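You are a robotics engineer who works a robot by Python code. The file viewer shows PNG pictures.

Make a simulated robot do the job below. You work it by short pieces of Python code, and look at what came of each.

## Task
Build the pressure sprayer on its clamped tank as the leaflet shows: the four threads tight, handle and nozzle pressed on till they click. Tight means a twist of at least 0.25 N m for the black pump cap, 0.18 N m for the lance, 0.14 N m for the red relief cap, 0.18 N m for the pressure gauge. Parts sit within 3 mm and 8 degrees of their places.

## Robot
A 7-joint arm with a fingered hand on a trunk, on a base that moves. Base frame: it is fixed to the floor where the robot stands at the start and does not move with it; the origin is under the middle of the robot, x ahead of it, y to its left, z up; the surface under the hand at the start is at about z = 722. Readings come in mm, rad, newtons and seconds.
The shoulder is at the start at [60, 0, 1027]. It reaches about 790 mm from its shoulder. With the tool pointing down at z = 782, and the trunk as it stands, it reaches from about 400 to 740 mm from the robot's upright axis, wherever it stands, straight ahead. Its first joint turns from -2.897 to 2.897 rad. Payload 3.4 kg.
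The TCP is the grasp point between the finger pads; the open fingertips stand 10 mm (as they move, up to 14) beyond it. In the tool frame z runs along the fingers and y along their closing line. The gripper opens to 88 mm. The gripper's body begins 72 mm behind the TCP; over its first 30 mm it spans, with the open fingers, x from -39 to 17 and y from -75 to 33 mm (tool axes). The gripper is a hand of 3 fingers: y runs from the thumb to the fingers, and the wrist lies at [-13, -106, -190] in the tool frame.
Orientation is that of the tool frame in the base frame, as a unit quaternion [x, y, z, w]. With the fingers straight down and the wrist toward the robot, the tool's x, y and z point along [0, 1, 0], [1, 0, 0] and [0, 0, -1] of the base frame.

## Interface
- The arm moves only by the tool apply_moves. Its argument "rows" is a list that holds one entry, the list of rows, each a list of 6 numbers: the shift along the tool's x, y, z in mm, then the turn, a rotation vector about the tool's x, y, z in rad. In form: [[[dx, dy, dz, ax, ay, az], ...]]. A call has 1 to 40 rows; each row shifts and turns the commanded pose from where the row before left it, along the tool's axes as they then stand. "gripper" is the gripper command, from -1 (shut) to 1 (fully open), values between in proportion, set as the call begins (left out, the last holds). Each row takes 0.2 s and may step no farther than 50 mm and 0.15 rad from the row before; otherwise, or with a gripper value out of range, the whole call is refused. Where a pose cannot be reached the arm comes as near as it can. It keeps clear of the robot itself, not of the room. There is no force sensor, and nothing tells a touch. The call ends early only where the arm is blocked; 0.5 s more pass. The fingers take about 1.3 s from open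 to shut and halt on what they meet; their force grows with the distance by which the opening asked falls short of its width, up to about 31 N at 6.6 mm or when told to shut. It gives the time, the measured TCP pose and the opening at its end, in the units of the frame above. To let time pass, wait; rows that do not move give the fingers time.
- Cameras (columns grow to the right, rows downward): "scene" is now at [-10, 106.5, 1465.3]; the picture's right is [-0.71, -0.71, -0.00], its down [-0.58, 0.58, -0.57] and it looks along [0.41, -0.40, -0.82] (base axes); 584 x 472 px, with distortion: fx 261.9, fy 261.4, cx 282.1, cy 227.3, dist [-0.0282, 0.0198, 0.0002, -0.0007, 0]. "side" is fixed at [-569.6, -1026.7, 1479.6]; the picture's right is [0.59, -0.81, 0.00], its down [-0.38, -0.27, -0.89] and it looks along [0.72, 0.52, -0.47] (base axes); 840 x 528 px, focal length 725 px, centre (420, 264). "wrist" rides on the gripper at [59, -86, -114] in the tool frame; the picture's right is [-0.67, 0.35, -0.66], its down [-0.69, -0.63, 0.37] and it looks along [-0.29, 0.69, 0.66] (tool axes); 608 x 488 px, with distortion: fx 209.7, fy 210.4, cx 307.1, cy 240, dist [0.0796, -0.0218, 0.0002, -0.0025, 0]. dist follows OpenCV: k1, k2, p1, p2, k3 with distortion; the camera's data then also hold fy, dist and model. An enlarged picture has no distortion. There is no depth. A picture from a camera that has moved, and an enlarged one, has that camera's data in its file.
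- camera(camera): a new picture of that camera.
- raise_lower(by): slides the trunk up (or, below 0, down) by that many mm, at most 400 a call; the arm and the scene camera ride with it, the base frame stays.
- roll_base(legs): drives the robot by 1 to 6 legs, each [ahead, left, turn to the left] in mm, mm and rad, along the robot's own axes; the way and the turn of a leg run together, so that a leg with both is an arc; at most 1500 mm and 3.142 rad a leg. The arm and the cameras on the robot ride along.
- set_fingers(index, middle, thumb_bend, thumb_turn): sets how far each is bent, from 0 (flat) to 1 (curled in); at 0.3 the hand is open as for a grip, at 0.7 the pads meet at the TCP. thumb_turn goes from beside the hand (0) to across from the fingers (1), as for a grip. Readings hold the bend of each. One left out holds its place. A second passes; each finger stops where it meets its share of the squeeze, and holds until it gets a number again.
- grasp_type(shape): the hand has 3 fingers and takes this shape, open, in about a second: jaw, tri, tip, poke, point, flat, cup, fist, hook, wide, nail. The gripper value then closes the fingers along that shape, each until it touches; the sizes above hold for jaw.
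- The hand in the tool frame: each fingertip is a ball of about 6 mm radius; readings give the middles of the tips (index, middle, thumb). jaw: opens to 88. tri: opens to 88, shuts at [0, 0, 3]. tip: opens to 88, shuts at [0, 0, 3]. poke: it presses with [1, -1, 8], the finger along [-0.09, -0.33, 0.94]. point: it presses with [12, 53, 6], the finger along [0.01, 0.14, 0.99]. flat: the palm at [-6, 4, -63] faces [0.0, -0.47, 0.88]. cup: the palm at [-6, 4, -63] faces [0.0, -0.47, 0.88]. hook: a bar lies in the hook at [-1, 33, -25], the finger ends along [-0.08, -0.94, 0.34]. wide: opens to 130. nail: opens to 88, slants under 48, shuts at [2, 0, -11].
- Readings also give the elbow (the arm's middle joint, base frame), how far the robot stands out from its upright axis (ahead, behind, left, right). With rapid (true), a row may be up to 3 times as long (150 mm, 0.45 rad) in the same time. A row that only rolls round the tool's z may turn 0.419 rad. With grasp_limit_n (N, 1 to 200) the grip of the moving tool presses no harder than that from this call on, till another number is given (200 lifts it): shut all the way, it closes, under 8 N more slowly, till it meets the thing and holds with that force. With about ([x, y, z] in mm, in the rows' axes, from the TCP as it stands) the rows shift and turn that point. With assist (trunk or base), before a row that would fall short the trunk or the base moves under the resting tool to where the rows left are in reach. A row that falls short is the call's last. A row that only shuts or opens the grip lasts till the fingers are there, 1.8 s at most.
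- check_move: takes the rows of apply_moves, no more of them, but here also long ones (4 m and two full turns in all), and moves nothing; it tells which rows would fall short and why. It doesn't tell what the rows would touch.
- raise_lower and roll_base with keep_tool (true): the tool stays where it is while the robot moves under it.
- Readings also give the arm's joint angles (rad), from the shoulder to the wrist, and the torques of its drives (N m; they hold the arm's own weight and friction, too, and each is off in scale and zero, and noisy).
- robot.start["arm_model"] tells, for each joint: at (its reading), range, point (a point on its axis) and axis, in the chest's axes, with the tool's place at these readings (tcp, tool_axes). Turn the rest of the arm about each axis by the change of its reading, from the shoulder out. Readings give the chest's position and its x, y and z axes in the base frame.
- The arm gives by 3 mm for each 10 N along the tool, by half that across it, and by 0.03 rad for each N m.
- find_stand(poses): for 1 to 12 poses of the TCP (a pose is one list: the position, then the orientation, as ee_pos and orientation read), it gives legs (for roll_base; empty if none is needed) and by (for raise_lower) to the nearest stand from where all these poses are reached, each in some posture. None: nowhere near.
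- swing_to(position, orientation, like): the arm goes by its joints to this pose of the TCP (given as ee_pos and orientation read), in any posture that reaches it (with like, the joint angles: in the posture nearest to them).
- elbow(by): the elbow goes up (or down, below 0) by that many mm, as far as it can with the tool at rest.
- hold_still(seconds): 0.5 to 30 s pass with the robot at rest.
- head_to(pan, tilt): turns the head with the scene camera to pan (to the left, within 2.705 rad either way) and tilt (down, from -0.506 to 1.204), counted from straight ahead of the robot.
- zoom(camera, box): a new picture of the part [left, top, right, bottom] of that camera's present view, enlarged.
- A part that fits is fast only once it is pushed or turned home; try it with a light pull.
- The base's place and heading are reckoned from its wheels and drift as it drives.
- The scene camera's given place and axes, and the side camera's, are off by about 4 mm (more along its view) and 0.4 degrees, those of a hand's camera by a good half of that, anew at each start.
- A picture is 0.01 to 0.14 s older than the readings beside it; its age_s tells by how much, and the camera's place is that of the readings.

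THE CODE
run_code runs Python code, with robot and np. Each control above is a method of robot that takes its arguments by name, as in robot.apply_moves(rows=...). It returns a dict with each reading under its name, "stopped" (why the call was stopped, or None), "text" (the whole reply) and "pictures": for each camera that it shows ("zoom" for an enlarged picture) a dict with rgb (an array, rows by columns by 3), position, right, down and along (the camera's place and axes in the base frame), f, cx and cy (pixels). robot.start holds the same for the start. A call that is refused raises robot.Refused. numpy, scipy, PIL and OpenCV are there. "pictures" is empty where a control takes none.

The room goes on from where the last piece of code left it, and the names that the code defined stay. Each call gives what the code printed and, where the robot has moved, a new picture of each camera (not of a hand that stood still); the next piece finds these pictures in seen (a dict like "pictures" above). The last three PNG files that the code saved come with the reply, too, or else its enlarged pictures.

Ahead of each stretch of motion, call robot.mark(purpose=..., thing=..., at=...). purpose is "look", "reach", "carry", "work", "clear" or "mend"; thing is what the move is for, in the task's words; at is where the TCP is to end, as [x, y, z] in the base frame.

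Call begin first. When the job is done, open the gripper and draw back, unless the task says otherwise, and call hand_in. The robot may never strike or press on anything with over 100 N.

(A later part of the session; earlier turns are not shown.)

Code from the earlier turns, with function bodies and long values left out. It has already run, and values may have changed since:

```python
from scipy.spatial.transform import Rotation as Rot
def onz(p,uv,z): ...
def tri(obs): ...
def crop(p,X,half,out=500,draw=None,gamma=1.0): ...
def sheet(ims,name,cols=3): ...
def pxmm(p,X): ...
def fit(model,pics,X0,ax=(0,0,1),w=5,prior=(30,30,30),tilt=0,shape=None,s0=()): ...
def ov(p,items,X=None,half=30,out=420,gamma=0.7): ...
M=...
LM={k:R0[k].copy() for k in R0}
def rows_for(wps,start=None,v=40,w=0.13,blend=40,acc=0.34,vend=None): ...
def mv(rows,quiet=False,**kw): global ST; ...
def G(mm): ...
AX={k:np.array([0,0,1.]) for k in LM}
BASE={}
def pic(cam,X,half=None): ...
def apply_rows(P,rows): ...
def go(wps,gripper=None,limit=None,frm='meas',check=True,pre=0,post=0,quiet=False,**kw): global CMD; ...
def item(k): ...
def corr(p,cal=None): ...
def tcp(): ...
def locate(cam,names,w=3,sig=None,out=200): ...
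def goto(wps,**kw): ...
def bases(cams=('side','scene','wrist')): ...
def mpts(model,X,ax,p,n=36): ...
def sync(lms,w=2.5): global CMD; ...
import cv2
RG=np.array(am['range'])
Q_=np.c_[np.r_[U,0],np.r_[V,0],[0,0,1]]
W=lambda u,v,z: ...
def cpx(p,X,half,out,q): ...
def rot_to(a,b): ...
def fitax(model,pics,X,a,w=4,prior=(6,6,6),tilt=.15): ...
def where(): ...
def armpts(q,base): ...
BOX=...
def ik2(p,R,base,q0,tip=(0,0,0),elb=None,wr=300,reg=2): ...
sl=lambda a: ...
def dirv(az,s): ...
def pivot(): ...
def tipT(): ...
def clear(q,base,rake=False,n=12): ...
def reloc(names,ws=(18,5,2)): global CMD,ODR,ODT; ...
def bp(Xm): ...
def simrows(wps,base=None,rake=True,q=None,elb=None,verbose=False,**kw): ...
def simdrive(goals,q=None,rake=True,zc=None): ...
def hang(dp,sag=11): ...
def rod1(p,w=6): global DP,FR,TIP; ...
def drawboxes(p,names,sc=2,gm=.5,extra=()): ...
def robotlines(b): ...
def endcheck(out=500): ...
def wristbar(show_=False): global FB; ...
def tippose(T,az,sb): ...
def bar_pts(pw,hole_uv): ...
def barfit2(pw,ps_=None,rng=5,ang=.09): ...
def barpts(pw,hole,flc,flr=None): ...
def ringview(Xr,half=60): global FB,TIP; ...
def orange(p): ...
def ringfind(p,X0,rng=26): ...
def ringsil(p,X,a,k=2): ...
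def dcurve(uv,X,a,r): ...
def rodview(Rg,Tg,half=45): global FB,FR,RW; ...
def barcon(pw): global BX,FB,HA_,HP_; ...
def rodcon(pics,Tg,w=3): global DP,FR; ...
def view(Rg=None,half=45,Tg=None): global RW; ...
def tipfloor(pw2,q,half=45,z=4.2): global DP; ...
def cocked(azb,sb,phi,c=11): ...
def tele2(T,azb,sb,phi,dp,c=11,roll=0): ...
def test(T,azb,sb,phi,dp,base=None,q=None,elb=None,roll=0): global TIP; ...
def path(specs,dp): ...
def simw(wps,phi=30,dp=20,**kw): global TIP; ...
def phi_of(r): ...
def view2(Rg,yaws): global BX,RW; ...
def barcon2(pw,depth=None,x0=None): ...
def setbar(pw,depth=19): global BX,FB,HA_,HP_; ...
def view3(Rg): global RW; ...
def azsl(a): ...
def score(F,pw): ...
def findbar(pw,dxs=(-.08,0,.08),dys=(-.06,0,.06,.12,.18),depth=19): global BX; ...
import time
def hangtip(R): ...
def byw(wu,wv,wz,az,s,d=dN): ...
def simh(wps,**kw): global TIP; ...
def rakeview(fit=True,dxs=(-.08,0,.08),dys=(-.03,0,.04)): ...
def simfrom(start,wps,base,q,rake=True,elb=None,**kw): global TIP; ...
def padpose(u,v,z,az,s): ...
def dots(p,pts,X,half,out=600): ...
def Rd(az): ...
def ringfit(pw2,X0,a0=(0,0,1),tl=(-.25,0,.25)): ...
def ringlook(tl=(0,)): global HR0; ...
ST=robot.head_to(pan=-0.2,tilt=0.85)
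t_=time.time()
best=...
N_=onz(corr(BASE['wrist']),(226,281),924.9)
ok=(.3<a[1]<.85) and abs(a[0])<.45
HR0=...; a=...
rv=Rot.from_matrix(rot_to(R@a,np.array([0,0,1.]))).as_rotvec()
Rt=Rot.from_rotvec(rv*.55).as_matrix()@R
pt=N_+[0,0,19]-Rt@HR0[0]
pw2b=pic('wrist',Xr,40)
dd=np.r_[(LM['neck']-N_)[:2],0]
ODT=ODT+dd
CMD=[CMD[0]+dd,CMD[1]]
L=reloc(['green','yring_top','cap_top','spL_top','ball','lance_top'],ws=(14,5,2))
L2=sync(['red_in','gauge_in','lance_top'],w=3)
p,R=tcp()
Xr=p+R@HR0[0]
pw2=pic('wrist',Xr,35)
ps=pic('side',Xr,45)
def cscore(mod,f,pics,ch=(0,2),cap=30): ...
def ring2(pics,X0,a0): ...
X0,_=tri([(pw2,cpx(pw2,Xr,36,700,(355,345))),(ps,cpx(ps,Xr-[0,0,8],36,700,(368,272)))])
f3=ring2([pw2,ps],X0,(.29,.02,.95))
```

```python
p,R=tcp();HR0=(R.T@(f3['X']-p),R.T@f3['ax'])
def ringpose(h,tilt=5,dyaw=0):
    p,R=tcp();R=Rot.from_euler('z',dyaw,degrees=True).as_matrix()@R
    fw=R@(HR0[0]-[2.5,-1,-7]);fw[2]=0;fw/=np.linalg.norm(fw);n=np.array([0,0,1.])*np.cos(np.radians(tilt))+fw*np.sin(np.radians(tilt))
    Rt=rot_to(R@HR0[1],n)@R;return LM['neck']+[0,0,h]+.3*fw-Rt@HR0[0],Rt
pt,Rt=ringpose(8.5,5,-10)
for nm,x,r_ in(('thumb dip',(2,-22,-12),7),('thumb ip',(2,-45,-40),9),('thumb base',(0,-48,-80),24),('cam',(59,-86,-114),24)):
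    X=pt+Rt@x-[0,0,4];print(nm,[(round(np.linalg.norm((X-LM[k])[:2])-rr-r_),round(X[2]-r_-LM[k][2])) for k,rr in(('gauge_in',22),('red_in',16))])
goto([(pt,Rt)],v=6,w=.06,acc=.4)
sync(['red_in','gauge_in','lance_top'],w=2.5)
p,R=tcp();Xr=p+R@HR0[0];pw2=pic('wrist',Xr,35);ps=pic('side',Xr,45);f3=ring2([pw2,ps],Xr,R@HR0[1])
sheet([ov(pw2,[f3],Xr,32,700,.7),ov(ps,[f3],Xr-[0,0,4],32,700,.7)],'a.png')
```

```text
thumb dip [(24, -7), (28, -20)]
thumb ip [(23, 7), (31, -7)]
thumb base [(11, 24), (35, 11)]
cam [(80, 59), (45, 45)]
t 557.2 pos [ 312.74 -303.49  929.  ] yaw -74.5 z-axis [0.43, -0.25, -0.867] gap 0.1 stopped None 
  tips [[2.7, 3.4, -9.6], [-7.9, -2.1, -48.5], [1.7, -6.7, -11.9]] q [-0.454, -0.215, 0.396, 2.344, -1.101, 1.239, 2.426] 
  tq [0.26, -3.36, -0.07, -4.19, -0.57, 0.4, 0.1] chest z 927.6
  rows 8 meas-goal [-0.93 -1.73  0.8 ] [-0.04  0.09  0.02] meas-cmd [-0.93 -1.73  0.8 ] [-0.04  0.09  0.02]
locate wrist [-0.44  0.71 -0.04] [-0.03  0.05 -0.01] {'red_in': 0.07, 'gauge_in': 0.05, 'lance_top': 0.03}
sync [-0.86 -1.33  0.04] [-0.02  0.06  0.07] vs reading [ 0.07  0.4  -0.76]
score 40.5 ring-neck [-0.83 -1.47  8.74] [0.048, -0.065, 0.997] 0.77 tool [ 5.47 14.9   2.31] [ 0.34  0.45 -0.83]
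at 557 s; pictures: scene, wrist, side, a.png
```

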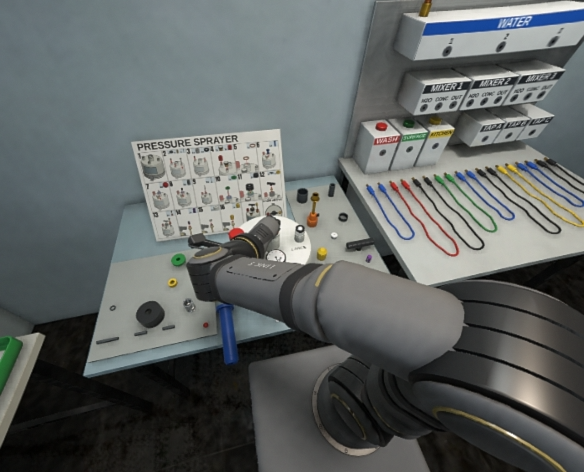

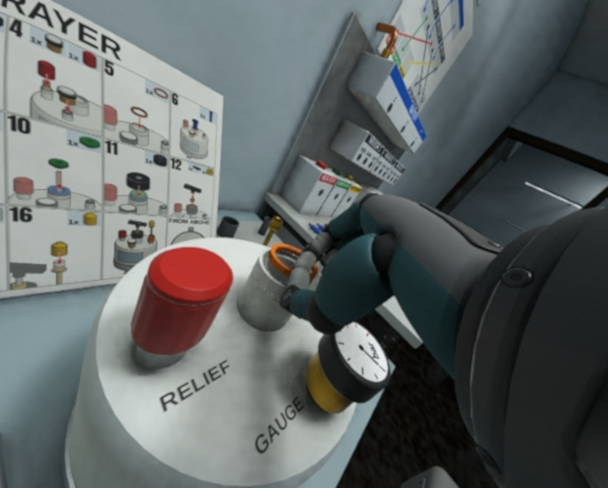

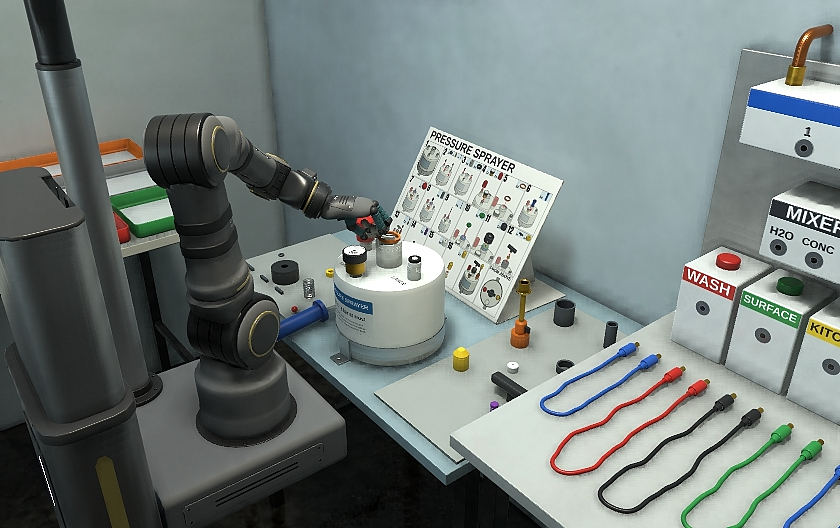

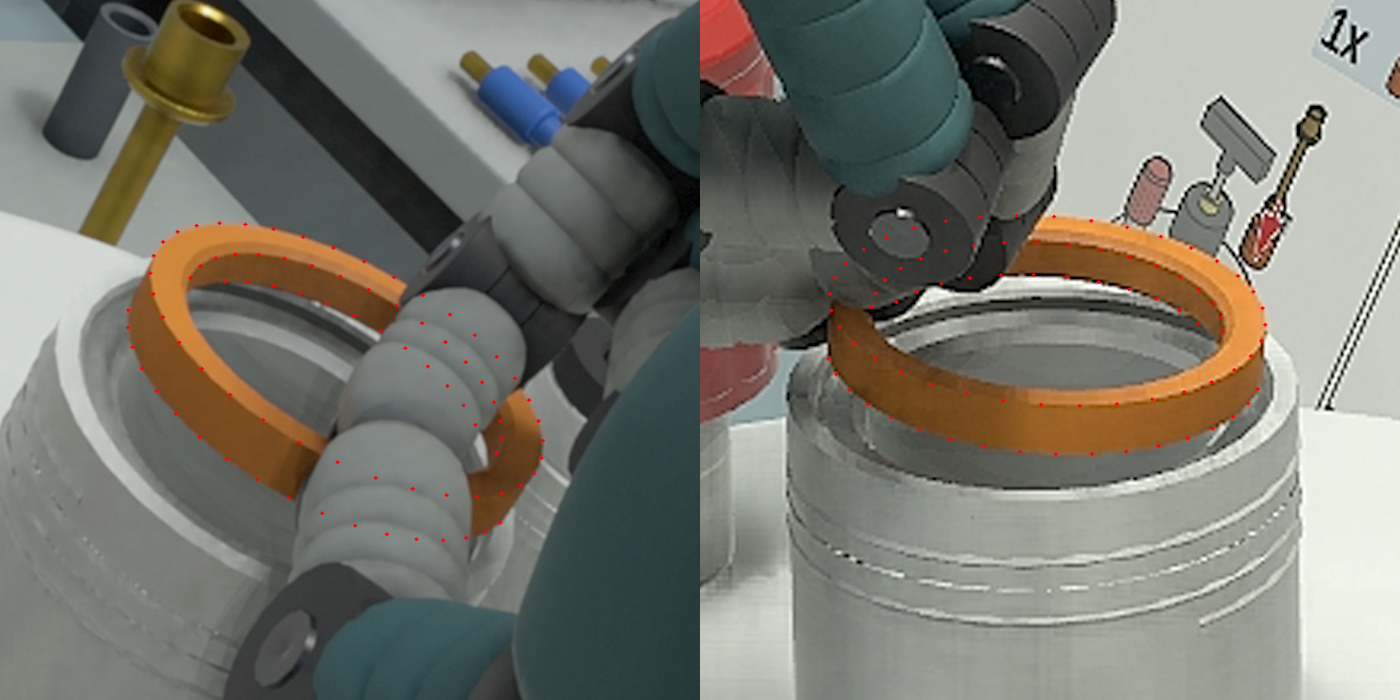

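```python
pe=CMD[0]+[1.05,1.15,-4.3]
go([(CMD[0]+[1.05,1.15,-1.5],CMD[1]),(pe,CMD[1])],frm='cmd',v=2,blend=1,acc=.6)
sync(['red_in','gauge_in','lance_top'],w=2.5)
p,R=tcp();Xr=p+R@HR0[0];pw2=pic('wrist',Xr,35);ps=pic('side',Xr,45);f3=ring2([pw2,ps],Xr,R@HR0[1])
sheet([ov(pw2,[f3],Xr,32,700,.7),ov(ps,[f3],Xr-[0,0,4],32,700,.7)],'a.png')
```

```text
t 558.4 pos [ 314.76 -300.71  923.8 ] yaw -74.4 z-axis [0.429, -0.249, -0.869] gap 0.1 stopped None 
  tips [[2.7, 3.4, -9.6], [-7.9, -2.1, -48.5], [1.7, -5.6, -10.4]] q [-0.454, -0.194, 0.403, 2.342, -1.11, 1.241, 2.447] 
  tq [0.13, -3.65, -0.06, -4.24, -0.6, 0.31, 0.11] chest z 927.6
  rows 4 meas-goal [ 0.9   1.24 -0.14] [0.05 0.22 0.03] meas-cmd [ 0.9   1.24 -0.14] [0.05 0.22 0.03]
locate wrist [0.06 0.56 0.2 ] [-0.1  -0.   -0.03] {'red_in': 0.11, 'gauge_in': 0.08, 'lance_top': 0.06}
sync [ 0.72  1.06 -0.44] [-0.02  0.16  0.06] vs reading [-0.17 -0.18 -0.31]
score 40.0 ring-neck [0.87 0.49 4.2 ] [0.037, -0.046, 0.998] 0.81 tool [ 5.37 15.18  2.15] [ 0.33  0.43 -0.84]
at 558 s; pictures: scene, wrist, side, a.png
```

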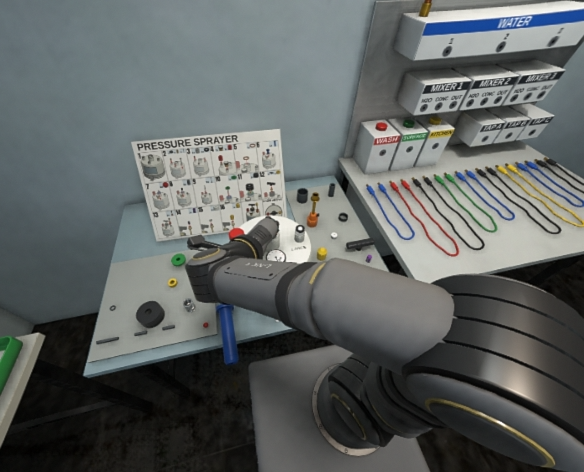

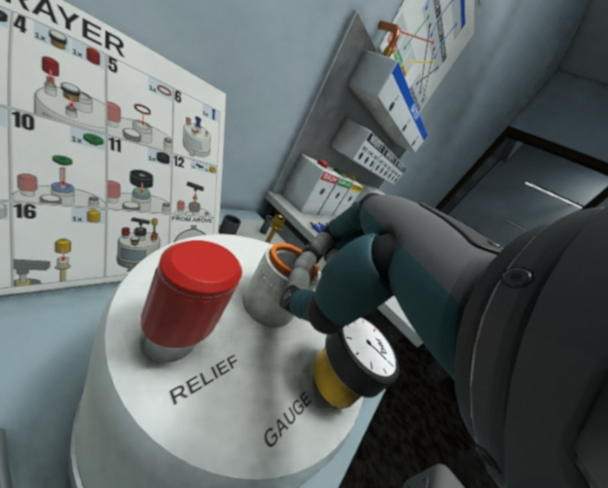

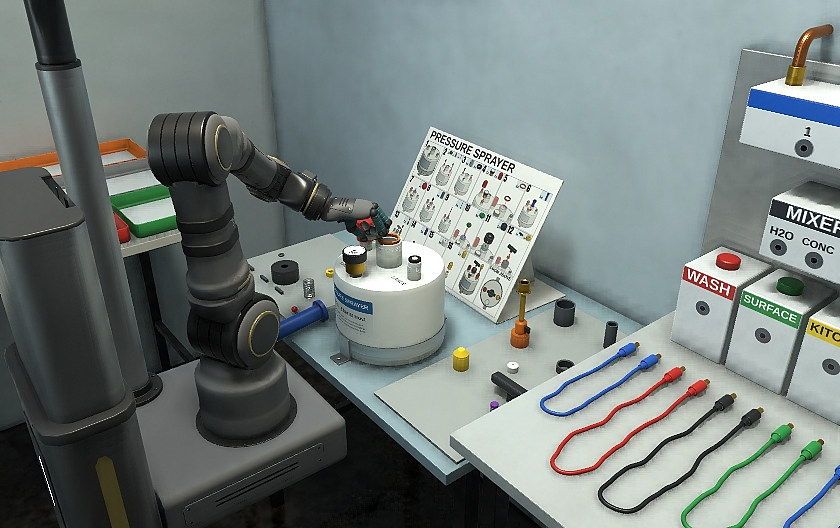

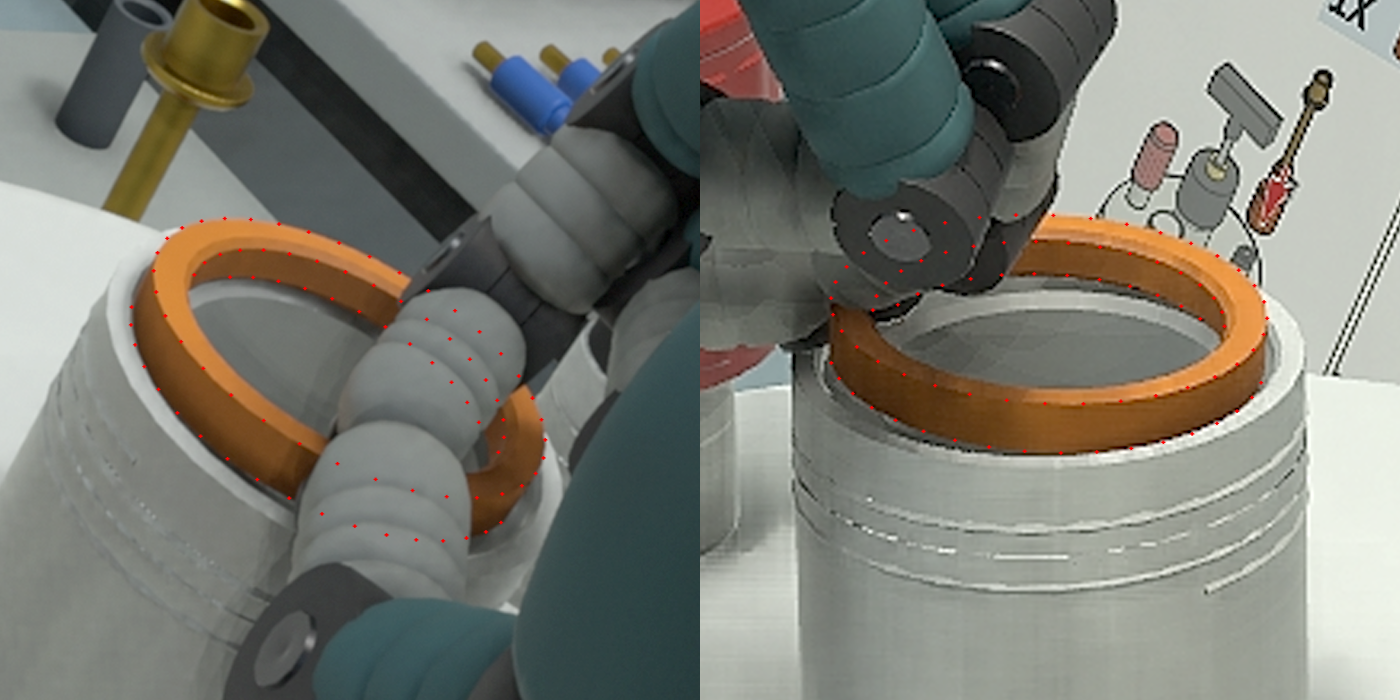

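```python
robot.mark(purpose='clear',thing='orange O-ring',at=[float(x) for x in CMD[0]+[0,0,45]])
mv([[0.]*6]*2,gripper=G(11))
go([(CMD[0]+[0,0,42],CMD[1])],frm='cmd',v=14,acc=.25,vend=.5)
sync(['red_in','gauge_in','lance_top'],w=2.5)
Xr=LM['neck']+[0,0,3];pw2=pic('wrist',Xr,35);ps=pic('side',Xr,45);f3=ring2([pw2,ps],Xr,(0,0,1))
sheet([ov(pw2,[f3],Xr,32,700,.7),ov(ps,[f3],Xr-[0,0,4],32,700,.7)],'a.png')
```

```text
t 560.0 pos [ 314.76 -300.71  923.8 ] yaw -74.6 z-axis [0.429, -0.251, -0.868] gap 11.1 stopped None 
  tips [[2.1, 11.8, -9.9], [-7.7, -2.9, -40.4], [1.6, -12.8, -10.2]] q [-0.454, -0.192, 0.403, 2.342, -1.11, 1.241, 2.447] 
  tq [0.05, -4.1, -0.28, -4.33, -0.53, 0.36, 0.07] chest z 927.6
t 561.7 pos [ 314.36 -300.7   965.2 ] yaw -74.3 z-axis [0.429, -0.25, -0.868] gap 11.2 stopped None 
  tips [[2.1, 11.8, -9.9], [-8.7, -2.6, -40.1], [1.6, -12.8, -10.2]] q [-0.454, -0.276, 0.38, 2.265, -1.051, 1.279, 2.288] 
  tq [0.03, -4.02, -0.38, -4.85, -0.55, 0.31, 0.02] chest z 927.6
  rows 6 meas-goal [-0.23  0.18 -0.29] [-0.08  0.22  0.11] meas-cmd [-0.23  0.18 -0.29] [-0.08  0.22  0.11]
locate wrist [0.81 0.32 0.31] [ 0.01 -0.03  0.02] {'red_in': 0.1, 'gauge_in': 0.02, 'lance_top': 0.01}
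sync [-1.06 -0.38 -0.25] [-0.09  0.25  0.1 ] vs reading [-0.83 -0.56  0.04]
score 49.0 ring-neck [0.52 0.22 2.96] [-0.002, 0.002, 1.0] 0.75 tool [-7.7  -1.07 39.74] [ 0.32  0.38 -0.87]
at 562 s; pictures: scene, wrist, side, a.png
```

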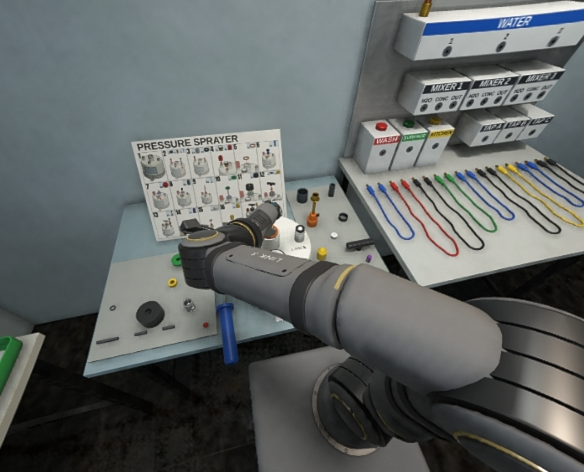

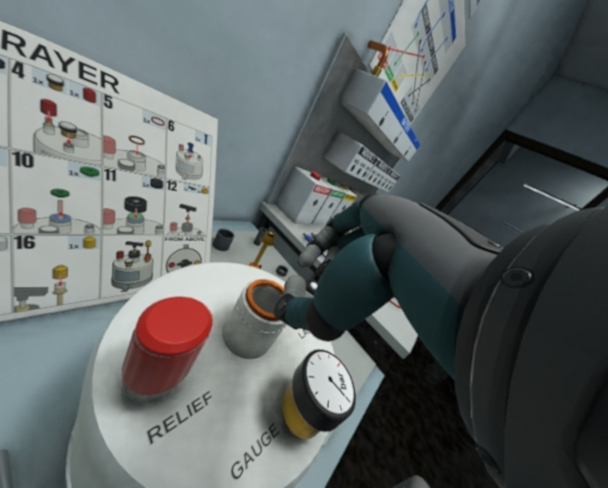

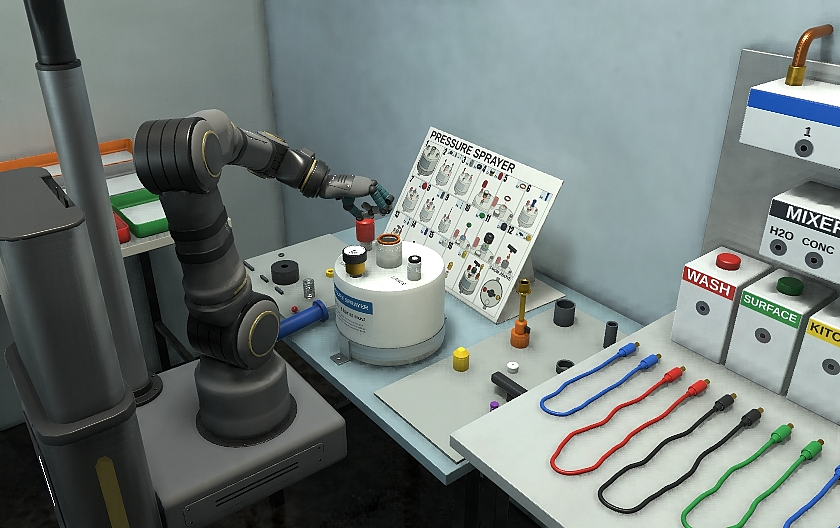

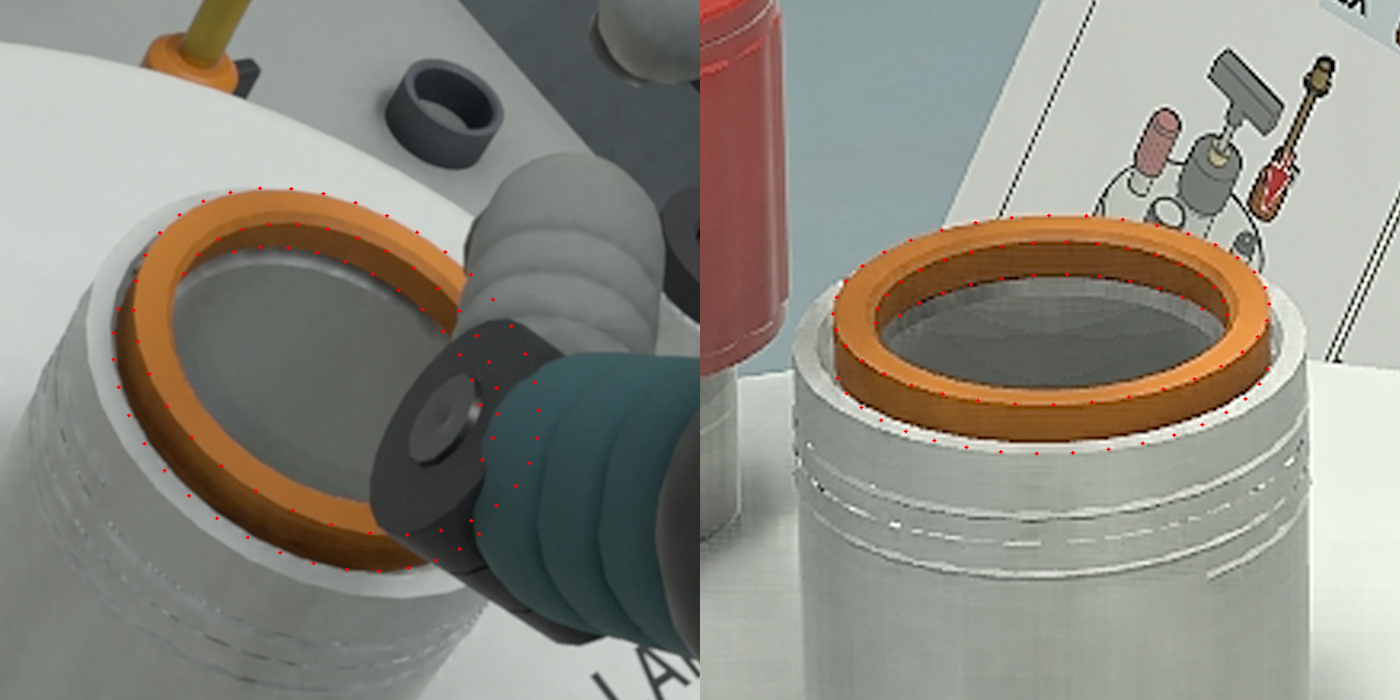

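```python
RINGIN=f3['X'].copy()
print({k:M[k] for k in('barrel','rod','rodfull','nozzle','filter','disc','lance_top','green','cap_top','spL_top','yring_top','ball','neck')})
pc=pic('scene',W(320,-90,735),150);ph_=pic('scene',W(560,-450,740),170);psh=pic('side',W(560,-450,740),170)
sheet([crop(pc,W(320,-90,735),150,600),crop(ph_,W(520,-450,740),170,600),crop(psh,W(520,-450,760),170,600)],'a.png')
```

```text
{'barrel': [('c', 22.7, 0, 'a'), ('c', 12.5, -2, 'f'), ('c', 22.7, -8, 'n'), ('s', 15.5, -25, -60)], 'rod': [('c', 5, -1, 'f'), ('s', 5, -2, -60), ('s', 5, -60, -120)], 'rodfull': [('s', 5, -22, -75), ('s', 5, -75, -128), ('s', np.float64(11.635286592228503), np.float64(-137.76884953206658), -148.5), ('c', np.float64(11.635286592228503), np.float64(-136.76884953206658), (-130, 130)), ('c', np.float64(11.635286592228503), -149.0, 'n')], 'nozzle': [('c', 1, 0, 'a'), ('c', np.float64(14.07826464519433), np.float64(-8.282683947038523), (-100, 100)), ('s', np.float64(14.27826464519433), np.float64(-12.282683947038523), np.float64(-34.99733690832116)), ('c', np.float64(14.07826464519433), np.float64(-37.99733690832116), 'n')], 'filter': [('c', 6.5, -0.7, 'f'), ('s', 6.5, -1, -10)], 'disc': [('c', 10, -0.7, 'f'), ('c', 1.3, 0, 'a'), ('s', 10, -1, -11), ('c', 10, -12, 'n')], 'lance_top': [('c', 10, 0, 'a'), ('c', 7.2, -1.5, 'f'), ('c', 13.7, -18, 'n'), ('s', 5, -30, -70)], 'green': [('c', 20.5, 0, 'f'), ('c', 20.5, -8, 'n'), ('c', 5.7, 0, 'a')], 'cap_top': [('c', 28, 0, 'a'), ('c', 7.5, 0, 'a'), ('c', 28, -30, 'n')], 'spL_top': [('c', 11.5, 0, 'a'), ('c', 8.8, 0, 'a'), ('c', 11.5, -34.5, 'n')], 'yring_top': [('c', 11.5, 0, 'a'), ('c', 11.5, -10, 'n'), ('c', 5.7, -0.6, 'f')], 'ball': [('b', 6, 0)], 'neck': [('c', 23.3, 0, 'a'), ('c', 16.2, -3.8, 'f'), ('s', 23.3, -1, -43), ('c',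 23.3, -44, 'n')]}
at 562 s; pictures: a.png
```

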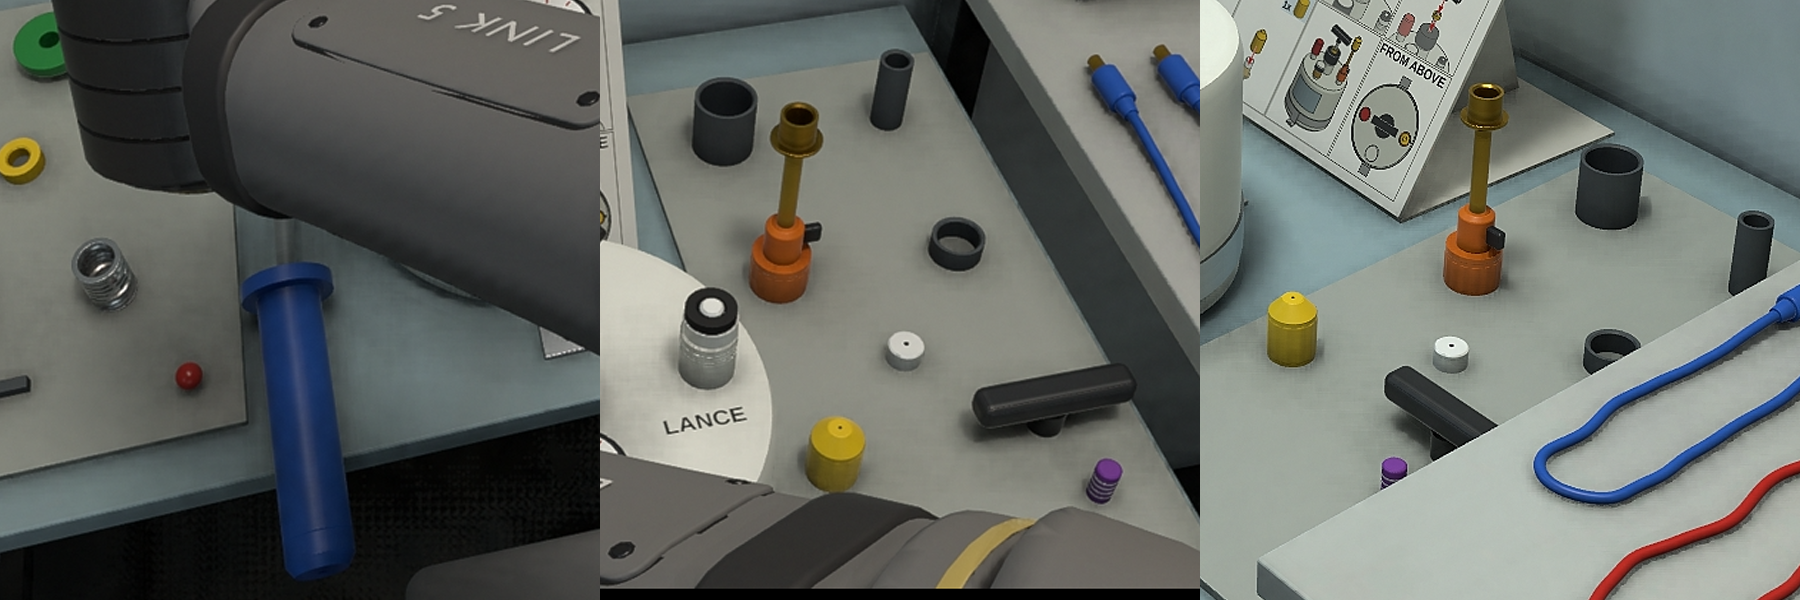

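```python
bases();locate('scene',['ball','spL_top','yring_top','cap_top','lance_top','filter','disc'])
cup=lambda ro,ri,h:[('c',ro,0,'a'),('c',ri,0,'a'),('s',ro,-2,-h+2),('c',ro,-h,'n')]
out=[]
for nm,u,v,s0 in(('bhold',681,-393,(19.5,16.5,41)),('rhold',559,-502,(15,12.5,14))):
    X=W(u,v,726.2+s0[2]);ps_=[pic('scene',X,35)]+([pic('side',X,35)] if nm=='bhold' else [])
    f=fit(cup,ps_,X,w=3,prior=(3,3,3),s0=s0);print(nm,Q_.T@f['X'],f['s'],f['inl']);LM[nm]=f['X'];M[nm]=f['model'];AX[nm]=np.array([0,0,1.]);out.append(ov(ps_[0],f,X-[0,0,10],35,300))
ps_=[pic(c,LM['nozzle']-[0,0,15],35) for c in('scene','side')];f=fit(M['nozzle'],ps_,LM['nozzle'],w=6,prior=(10,10,.3));print('nozzle',Q_.T@f['X'],f['X']-LM['nozzle'],f['inl']);LM['nozzle']=f['X'];out+=[ov(p_,f,f['X']-[0,0,15],35,300) for p_ in ps_]
Xb=W(326,-91,744.2);ab=W(np.cos(.08),0,np.sin(.08));ps_=[pic(c,W(265,-91,740),90) for c in('scene','side')]
mb=[('s',15.5,-14,-60),('s',15.5,-60,-120),('c',22.7,-8,'a')]
FBL=fitax(mb,ps_,Xb,ab,w=4);print('barrel',Q_.T@FBL['X'],Q_.T@FBL['ax'],FBL['inl']);out+=[ov(p_,FBL,W(265,-91,740),85,300) for p_ in ps_]
sheet(out,'a.png')
sc=corr(BASE['scene']);sd=corr(BASE['side'])
for nm,a,b in(('top right',(283,129),(562,180)),('top left',(131,138),(430,127))):
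    X,e=tri([(sc,a),(sd,b)]);print(nm,Q_.T@X,e)
print('bottom right',Q_.T@onz(sd,(495,323),722),'bottom left',Q_.T@onz(sc,(158,241),722),'base back right',Q_.T@onz(sd,(565,295),722))
```

```text
locate scene [-0.18 -0.09 -0.07] [ 0.02 -0.02 -0.02] {'ball': 0.18, 'spL_top': 0.07, 'yring_top': 0.05, 'cap_top': 0.05, 'lance_top': 0.2, 'filter': 0.17, 'disc': 0.02}
bhold [ 680.89 -393.31  765.21] [19.43 16.34 39.33] 0.7631578947368421
rhold [ 559.01 -501.5   739.99] [15.63 12.55 13.39] 0.8947368421052632
nozzle [ 427.93 -380.66  767.5 ] [1.01 7.36 3.55] 0.8367346938775511
barrel [327.8  -85.25 742.27] [1.   0.01 0.09] 0.7440476190476191
top right [ 713.5  -329.45  990.94] [np.float64(0.5202210539944591), np.float64(0.5202210539945851)]
top left [750.15  91.7  990.94] [np.float64(6.137867610815676), np.float64(6.1378676108158405)]
bottom right [ 579.3  -308.71  722.  ] bottom left [606.57 102.8  722.  ] base back right [ 768.06 -322.89  722.  ]
at 562 s; pictures: a.png
```

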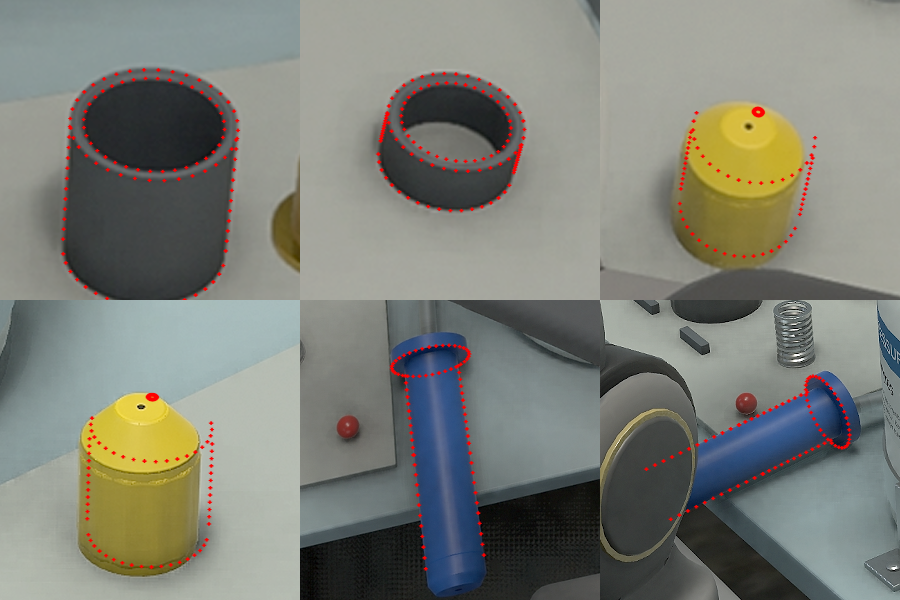

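```python
ps_=[pic(c,LM['nozzle']-[0,0,15],35) for c in('scene','side')]
X,e=tri([(ps_[0],cpx(ps_[0],LM['nozzle']-[0,0,15],35,300,(148,127))),(ps_[1],cpx(ps_[1],LM['nozzle']-[0,0,15],35,300,(141,107)))]);f=fit(M['nozzle'],ps_,X,w=1.5,prior=(3,3,1));print(Q_.T@X,e,Q_.T@f['X'],f['inl']);LM['nozzle']=f['X']
def handsph(g,cam=True):
    h=g/2;S=[]
    def cap(nm,a,b,ra,rb,n=4):
        for t in np.linspace(0,1,n):S.append((nm,*(np.array(a,float)*(1-t)+np.array(b,float)*t),ra*(1-t)+rb*t))
    pip=36+h*.36
    for x0,x1 in((5,9),(-9,-13)):
        cap('tip',(x0,h+6,3),(x0,h+12-h*.12,-14),6.3,7,3);cap('fing',(x0,h+12-h*.12,-14),(x1,pip,-34),7,9,3);cap('fing',(x1,pip,-34),(x1,24,-72),9,11)
    cap('tip',(0,-h-6,2),(0,-h-14+h*.18,-18),6.5,8,3);cap('thumb',(0,-h-14+h*.18,-18),(0,-38-h*.15,-45),8,12,3);cap('thumb',(0,-38-h*.15,-45),(-2,-50,-82),12,22)
    cap('palm',(-11,10,-88),(-11,-50,-105),24,28);cap('hand',(-11,-50,-105),(-13,-106,-190),34,45,5)
    if cam:cap('cam',(59,-86,-114),(5,-90,-150),20,14)
    return [s[0] for s in S],np.array([s[1:] for s in S])
uvp=lambda k:Q_.T@LM[k]
CYL={'tank':(393,-220,97,884),'gauge':(321,-219,23,928),'red':(394,-148,16,941),'neck':(393,-220,24,928),'lport':(392,-292,12,920),'lance':(561,-392,14,857),'lnut':(561,-395,24,778),'nozzle':(428,-381,15,765),'disc':(490,-443,10,738),'filter':(380,-508,7,750),'hand1':(437,-470,11,772),'hand2':(430,-505,11,772),'hand3':(425,-540,11,772),'bhold':(681,-393,20,766),'rhold':(559,-502,16,740),'dhold':(679,-503,11,775),'ball':(295,-34,6,739),'spring':(352,2,12,761),'cap':(350,97,28,757),'yring':(436,50,12,736),'green':(505,33,21,742)}
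LF0,LFa,LFb=np.array([579,-309,722.]),np.array([28,412,0.]),np.array([134,-18,269.])
def sdist(C,r,skip=()):
    """least clearance of spheres (table axes) to the things"""
    out={}
    for k,(u,v,rr,zt) in CYL.items():
        if k in skip:continue
        dr=np.hypot(C[:,0]-u,C[:,1]-v)-rr;dz=C[:,2]-zt;d=np.where((dr<0)&(dz<0),np.maximum(dr,dz),np.hypot(np.maximum(dr,0),np.maximum(dz,0)))-r;out[k]=d
    ab=np.clip(np.linalg.lstsq(np.c_[LFa,LFb],(C-LF0).T,rcond=None)[0],0,1);out['leaflet']=np.linalg.norm(C-LF0-np.outer(ab[0],LFa)-np.outer(ab[1],LFb),axis=1)-r-3
    for k,(lo,hi) in{'table':([240,-558,692],[790,240,722]),'matL':([267,-60,692],[545,235,726.2]),'matR':([264,-552,692],[725,-338,726.2]),'ntop':BOX['ntop'],'wall':BOX['wallB']}.items():
        if k not in skip:out[k]=np.linalg.norm(np.maximum(0,np.maximum(lo-C,C-hi)),axis=1)-r
    return out
def hclear(p,R,g,skip=(),q=None,extra=None,n=1):
    nm,S=handsph(g);C=(p+S[:,:3]@R.T)@Q_;r=S[:,3]
    if q is not None:
        P,_=armpts(q[0],q[1]);t=np.linspace(0,1,8)[:,None];C=np.vstack([C,P[1]+t*(P[2]-P[1]),P[0]+t*(P[1]-P[0])]);r=np.r_[r,[44]*8,[52]*8];nm=nm+['fore']*8+['upper']*8
    if extra is not None:C=np.vstack([C,(p+extra[:,:3]@R.T)@Q_]);r=np.r_[r,extra[:,3]];nm=nm+['part']*len(extra)
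    o=sdist(C,r,skip);L=sorted((round(float(d.min())),nm[int(d.argmin())],k) for k,d in o.items());return L[0] if n==1 else L[:n]
def pickR(al,be,sg=-1):
    a=FBL['ax'];lf=np.cross([0,0,1.],a);lf/=np.linalg.norm(lf);up=np.cross(a,lf);B=np.radians(be);A_=np.radians(al)
    n=up*np.cos(B)+lf*np.sin(B);l2=lf*np.cos(B)-up*np.sin(B);z=-a*np.cos(A_)-n*np.sin(A_);y=sg*l2;return np.c_[np.cross(y,z),y,z]
def upR(al,h,sg=-1):
    A_=np.radians(al);z=dirv(h,90-al);y=sg*dirv(h+90,0);return np.c_[np.cross(y,z),y,z]
for dep in(40,55):
  for al in(40,50,60,70):
    r1=[]
    for be in(0,10,20):
        R=pickR(al,be);p=FBL['X']-dep*FBL['ax']-R@[-2,0,3];r1.append((be,hclear(p,R,44,('table',))))
    r2=[]
    for h in(-30,-10,10,30,50):
        R=upR(al,h);p=LM['bhold']*[1,1,0]+[0,0,859.7-dep]-R@[-2,0,3];r2.append((h,hclear(p,R,44,('bhold',))))
    print(dep,al,r1,'\n     ',r2)
```

```text
[ 426.76 -378.34  763.83] [np.float64(0.023796373833638574), np.float64(0.023796373833539556)] [ 426.67 -378.35  764.04] 0.8469387755102041
40 40 [(0, (5, 'tip', 'matL')), (10, (0, 'tip', 'matL')), (20, (-4, 'tip', 'matL'))] 
      [(-30, (-22, 'thumb', 'leaflet')), (-10, (0, 'cam', 'leaflet')), (10, (20, 'hand', 'lance')), (30, (8, 'hand', 'lance')), (50, (15, 'hand', 'lance'))]
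40 50 [(0, (6, 'tip', 'matL')), (10, (1, 'tip', 'matL')), (20, (-4, 'tip', 'matL'))] 
      [(-30, (-20, 'thumb', 'leaflet')), (-10, (2, 'thumb', 'leaflet')), (10, (3, 'hand', 'lance')), (30, (-8, 'hand', 'lance')), (50, (6, 'hand', 'lance'))]
40 60 [(0, (6, 'tip', 'matL')), (10, (1, 'tip', 'matL')), (20, (-3, 'tip', 'matL'))] 
      [(-30, (-19, 'thumb', 'leaflet')), (-10, (-2, 'palm', 'lance')), (10, (-13, 'palm', 'lance')), (30, (-25, 'hand', 'lance')), (50, (1, 'hand', 'lance'))]
40 70 [(0, (6, 'tip', 'matL')), (10, (2, 'tip', 'matL')), (20, (-3, 'tip', 'matL'))] 
      [(-30, (-20, 'thumb', 'leaflet')), (-10, (-13, 'hand', 'tank')), (10, (-20, 'palm', 'lance')), (30, (-37, 'hand', 'lance')), (50, (3, 'hand', 'lance'))]
55 40 [(0, (4, 'tip', 'matL')), (10, (-1, 'tip', 'matL')), (20, (-6, 'tip', 'matL'))] 
      [(-30, (-20, 'hand', 'leaflet')), (-10, (-7, 'cam', 'leaflet')), (10, (10, 'hand', 'lance')), (30, (-5, 'hand', 'lance')), (50, (4, 'hand', 'lance'))]
55 50 [(0, (4, 'tip', 'matL')), (10, (0, 'tip', 'matL')), (20, (-5, 'tip', 'matL'))] 
      [(-30, (-23, 'thumb', 'leaflet')), (-10, (0, 'thumb', 'leaflet')), (10, (-6, 'hand', 'lance')), (30, (-23, 'hand', 'lance')), (50, (-2, 'hand', 'lance'))]
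55 60 [(0, (5, 'tip', 'matL')), (10, (0, 'tip', 'matL')), (20, (-5, 'tip', 'matL'))] 
      [(-30, (-25, 'thumb', 'leaflet')), (-10, (-2, 'palm', 'lance')), (10, (-15, 'palm', 'lance')), (30, (-36, 'hand', 'lance')), (50, (-1, 'hand', 'lance'))]
55 70 [(0, (5, 'tip', 'matL')), (10, (0, 'tip', 'matL')), (20, (-4, 'tip', 'matL'))] 
      [(-30, (-24, 'thumb', 'leaflet')), (-10, (-13, 'hand', 'tank')), (10, (-20, 'palm', 'lance')), (30, (-37, 'hand', 'lance')), (50, (3, 'hand', 'lance'))]
at 562 s; pictures: 1960_zoom.png, 1961_zoom.png
```

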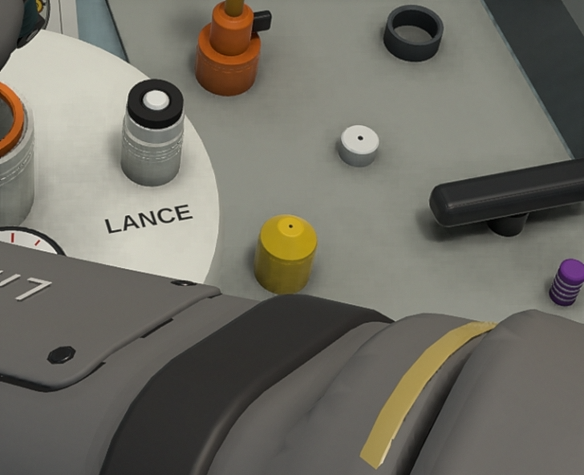

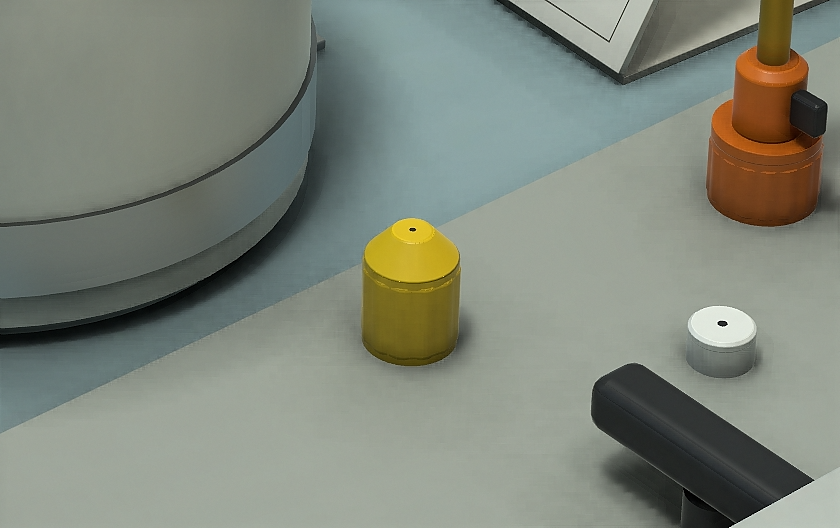

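```python
def simx(start,wps,base,q,g=44,skip=(),extra=None,every=3,**kw):
    cur=start;out=[]
    for r_ in rows_for(wps,start=start,**kw):
        cur=apply_rows(cur,[r_]);q,e,er=ik2(cur[0],cur[1],base,q,reg=1);out.append((hclear(cur[0],cur[1],g,skip,(q,base),extra),round(e,1),q))
    Qs=np.array([o[2] for o in out]);print('rows',len(out),'min clear',min(x[0] for x in out),'max err',max(x[1] for x in out),'q end',out[-1][2].round(2),'limit margin',np.minimum(Qs-RG[:,0],RG[:,1]-Qs).min(0).round(2),'min|q6| %.2f'%abs(Qs[:,5]).min())
    if every:print('  ',[o[0] for o in out[::every]]+[out[-1][0]])
    return out
AL,DEP=45,36;bs=where();b2=bs+[0,0,0,152];up=np.array([0,0,152.])
Rk=pickR(AL,0);pk=FBL['X']-DEP*FBL['ax']-Rk@[-2,0,3];print(hclear(pk,Rk,44,('table',),n=5),hclear(pk,Rk,31,('table',),n=3))
wpsA=[(pk+W(35,12,150),Rk),(pk+W(14,0,42),Rk)]
o=simx((CMD[0]+up,CMD[1]),wpsA+[(pk,Rk)],b2,np.array(ST['joint angles']),skip=('table','matL'),v=40,w=.13,blend=50);qk=o[-1][2]
aT=Rk.T@FBL['ax'];PART=np.array([np.r_[np.array([-2,0,3])+aT*t,15.5 if t<28 else 23] for t in(-82,-60,-30,0,32)]+[np.r_[np.array([-2,0,3])+aT*t+Rk.T@[0,0,-1]*(t-23)*.19,5] for t in(70,120,165)])
Rh=upR(AL,12);ph=LM['bhold']*[1,1,0]+[0,0,859.7-DEP]-Rh@[-2,0,3]
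def mid(Ra,Rb,t):return Rot.from_rotvec(t*Rot.from_matrix(Rb@Ra.T).as_rotvec()).as_matrix()@Ra
R0u=upR(AL,0)
wpsB=[(pk+W(0,2,25),mid(Rk,R0u,.06)),(pk+W(15,10,170),mid(Rk,R0u,.65)),(pk+W(90,-10,330),R0u),(ph+W(-110,15,250),Rh),(ph+W(-5,-5,130),Rh),(ph+[0,0,52],Rh)]
o=simx((pk,Rk),wpsB+[(ph,Rh)],b2,qk,g=31,skip=('table','matL','bhold','matR'),extra=PART,v=40,w=.13,blend=60)
```

```text
[(6, 'tip', 'matL'), (8, 'fing', 'tank'), (10, 'tip', 'ball'), (26, 'thumb', 'spring'), (33, 'fing', 'red')] [(6, 'tip', 'matL'), (9, 'fing', 'tank'), (16, 'tip', 'ball')]
rows 16 min clear (0, 'fing', 'tank') max err 0.0 q end [-0.56  1.34  0.36  1.18 -0.42  1.62  2.31] limit margin [2.3  0.72 2.15 0.32 1.84 0.15 0.7 ] min|q6| 1.31
   [(153, 'tip', 'red'), (99, 'tip', 'red'), (41, 'tip', 'red'), (7, 'fing', 'red'), (0, 'fing', 'tank'), (8, 'fing', 'tank'), (8, 'fing', 'tank')]
rows 29 min clear (11, 'fing', 'tank') max err 0.0 q end [-2.56 -1.33 -2.27  1.42 -2.37  0.95  2.98] limit margin [0.28 0.14 0.23 0.41 0.49 0.41 0.02] min|q6| 0.80
   [(11, 'fing', 'tank'), (16, 'fing', 'tank'), (34, 'fing', 'tank'), (47, 'part', 'tank'), (25, 'part', 'red'), (59, 'part', 'neck'), (109, 'part', 'tank'), (84, 'part', 'leaflet'), (46, 'tip', 'leaflet'), (23, 'hand', 'lance'), (12, 'hand', 'lance')]
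at 562 s; pictures: none, as the robot has not moved
```

```python
print(np.array([x[2] for x in o[::2]]).round(2))
for h in(0,12,25):
    Rh_=upR(AL,h);q_,e,er=ik2(ph,Rh_,b2,np.array([0,1,0,1.3,-1.2,.8,2.6]),reg=.3,elb=1400);print(h,q_.round(2),e,armpts(q_,b2)[0].round().tolist(),hclear(ph,Rh_,31,('bhold',),(q_,b2),n=3))
```

```text
[[-0.56  1.27  0.36  1.25 -0.42  1.59  2.34]
 [-0.59  1.03  0.36  1.5  -0.45  1.47  2.52]
 [-0.65  0.8   0.35  1.7  -0.5   1.37  2.72]
 [-0.74  0.61  0.33  1.84 -0.58  1.34  2.94]
 [-1.23  0.43 -0.17  1.92 -0.52  1.29  2.98]
 [-1.76  0.38 -0.76  1.94 -0.55  1.28  2.98]
 [-2.07  0.36 -1.18  1.99 -0.67  1.22  2.98]
 [-2.13  0.2  -1.4   2.11 -0.91  1.08  2.97]
 [-2.16  0.12 -1.66  2.16 -1.08  0.89  2.9 ]
 [-2.1  -0.1  -1.78  2.12 -1.36  0.82  2.85]
 [-2.18 -0.37 -1.98  1.98 -1.61  0.81  2.79]
 [-2.38 -0.68 -2.17  1.79 -1.85  0.86  2.83]
 [-2.53 -0.93 -2.29  1.57 -2.02  0.87  2.87]
 [-2.58 -1.16 -2.33  1.48 -2.23  0.9   2.98]
 [-2.56 -1.33 -2.27  1.42 -2.37  0.95  2.98]]
0 [-0.51  1.26 -0.68  1.3  -0.83  0.33  2.98] 0.2294506679880153 [[57.0, -306.0, 1080.0], [295.0, -208.0, 1133.0], [537.0, -288.0, 953.0], [680.0, -393.0, 827.0]] [(14, 'thumb', 'leaflet'), (18, 'palm', 'lance'), (47, 'hand', 'tank')]
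12 [-0.01  1.06 -0.    1.42  1.15 -0.51  0.28] 0.20237702901622032 [[57.0, -306.0, 1080.0], [301.0, -313.0, 1177.0], [518.0, -320.0, 953.0], [680.0, -393.0, 827.0]] [(12, 'hand', 'lance'), (27, 'thumb', 'leaflet'), (48, 'hand', 'tank')]
25 [ 0.65  1.26  0.8   1.48 -2.49  0.69  2.98] 0.22554404765029676 [[57.0, -306.0, 1080.0], [270.0, -449.0, 1137.0], [506.0, -358.0, 953.0], [680.0, -393.0, 827.0]] [(4, 'hand', 'lance'), (39, 'thumb', 'leaflet'), (61, 'hand', 'tank')]
at 562 s; pictures: none, as the robot has not moved
```

```python
for al in(40,45):
  for zc in(927,960,1000):
    b_=np.r_[bs[:3],zc];Rk=pickR(al,0);pk=FBL['X']-DEP*FBL['ax']-Rk@[-2,0,3]
    qk,e,_=ik2(pk,Rk,b_,np.array([-.7,1.1,0,1.3,0,1.7,2.2]),reg=.3,elb=1400);s=f'{al} {zc} pick {qk.round(2)} {e:.1f}'
    for h in(8,15):
        Rh=upR(al,h);ph=LM['bhold']*[1,1,0]+[0,0,859.7-DEP]-Rh@[-2,0,3]
        q_,e,er=ik2(ph,Rh,b_,np.array([0,.8,0,1.4,-1.2,.6,2.6]),reg=.3,elb=1400);s+=f'\n      h{h} {q_.round(2)} {e:.1f} {hclear(ph,Rh,31,("bhold",),(q_,b_),n=3)}'
    print(s)
```

```text
40 927 pick [-0.77  0.92 -0.    1.35 -0.08  1.84  2.04] 0.3
      h8 [-0.04  0.72  0.    1.41 -1.2   0.6   2.58] 0.2 [(21, 'thumb', 'leaflet'), (25, 'hand', 'lance'), (55, 'fore', 'lport')]
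      h15 [ 0.    0.68  0.    1.47 -1.25  0.46  2.53] 0.2 [(18, 'hand', 'lance'), (28, 'thumb', 'leaflet'), (55, 'fore', 'lport')]
40 960 pick [-0.77  1.   -0.    1.32 -0.08  1.78  2.05] 0.3
      h8 [-0.04  0.78  0.    1.42 -1.31  0.57  2.7 ] 0.2 [(21, 'thumb', 'leaflet'), (25, 'hand', 'lance'), (61, 'fore', 'lport')]
      h15 [ 0.    0.75  0.    1.48 -1.4   0.44  2.69] 0.2 [(18, 'hand', 'lance'), (28, 'thumb', 'leaflet'), (61, 'fore', 'lport')]
40 1000 pick [-0.77  1.11 -0.    1.26 -0.08  1.73  2.05] 0.3
      h8 [-0.04  0.87 -0.    1.42 -1.43  0.56  2.85] 0.2 [(21, 'thumb', 'leaflet'), (25, 'hand', 'lance'), (61, 'hand', 'tank')]
      h15 [ 0.    0.84 -0.    1.47 -1.57  0.43  2.89] 0.2 [(18, 'hand', 'lance'), (28, 'thumb', 'leaflet'), (63, 'hand', 'tank')]
45 927 pick [-0.79  0.86 -0.    1.41 -0.1   1.77  2.1 ] 0.3
      h8 [-0.03  0.7   0.    1.49 -1.41  0.55  2.83] 0.2 [(16, 'hand', 'lance'), (23, 'thumb', 'leaflet'), (44, 'fore', 'lport')]
      h15 [ 0.01  0.67  0.    1.54 -1.51  0.41  2.84] 0.2 [(9, 'hand', 'lance'), (30, 'thumb', 'leaflet'), (45, 'fore', 'lport')]
45 960 pick [-0.79  0.94 -0.    1.39 -0.1   1.71  2.11] 0.3
      h8 [-0.03  0.77 -0.    1.49 -1.52  0.54  2.97] 0.2 [(16, 'hand', 'lance'), (23, 'thumb', 'leaflet'), (46, 'hand', 'tank')]
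      h15 [-0.34  0.8  -0.47  1.54 -1.39  0.2   2.98] 0.4 [(9, 'hand', 'lance'), (30, 'thumb', 'leaflet'), (47, 'fore', 'lport')]
45 1000 pick [-0.79  1.05 -0.    1.35 -0.1   1.65  2.11] 0.3
      h8 [-0.45  0.96 -0.6   1.48 -1.14  0.25  2.98] 0.3 [(16, 'hand', 'lance'), (23, 'thumb', 'leaflet'), (46, 'hand', 'tank')]
      h15 [ 0.49  0.96  0.66  1.53 -2.07  0.74  2.98] 0.3 [(9, 'hand', 'lance'), (30, 'thumb', 'leaflet'), (50, 'hand', 'tank')]
at 562 s; pictures: none, as the robot has not moved
```

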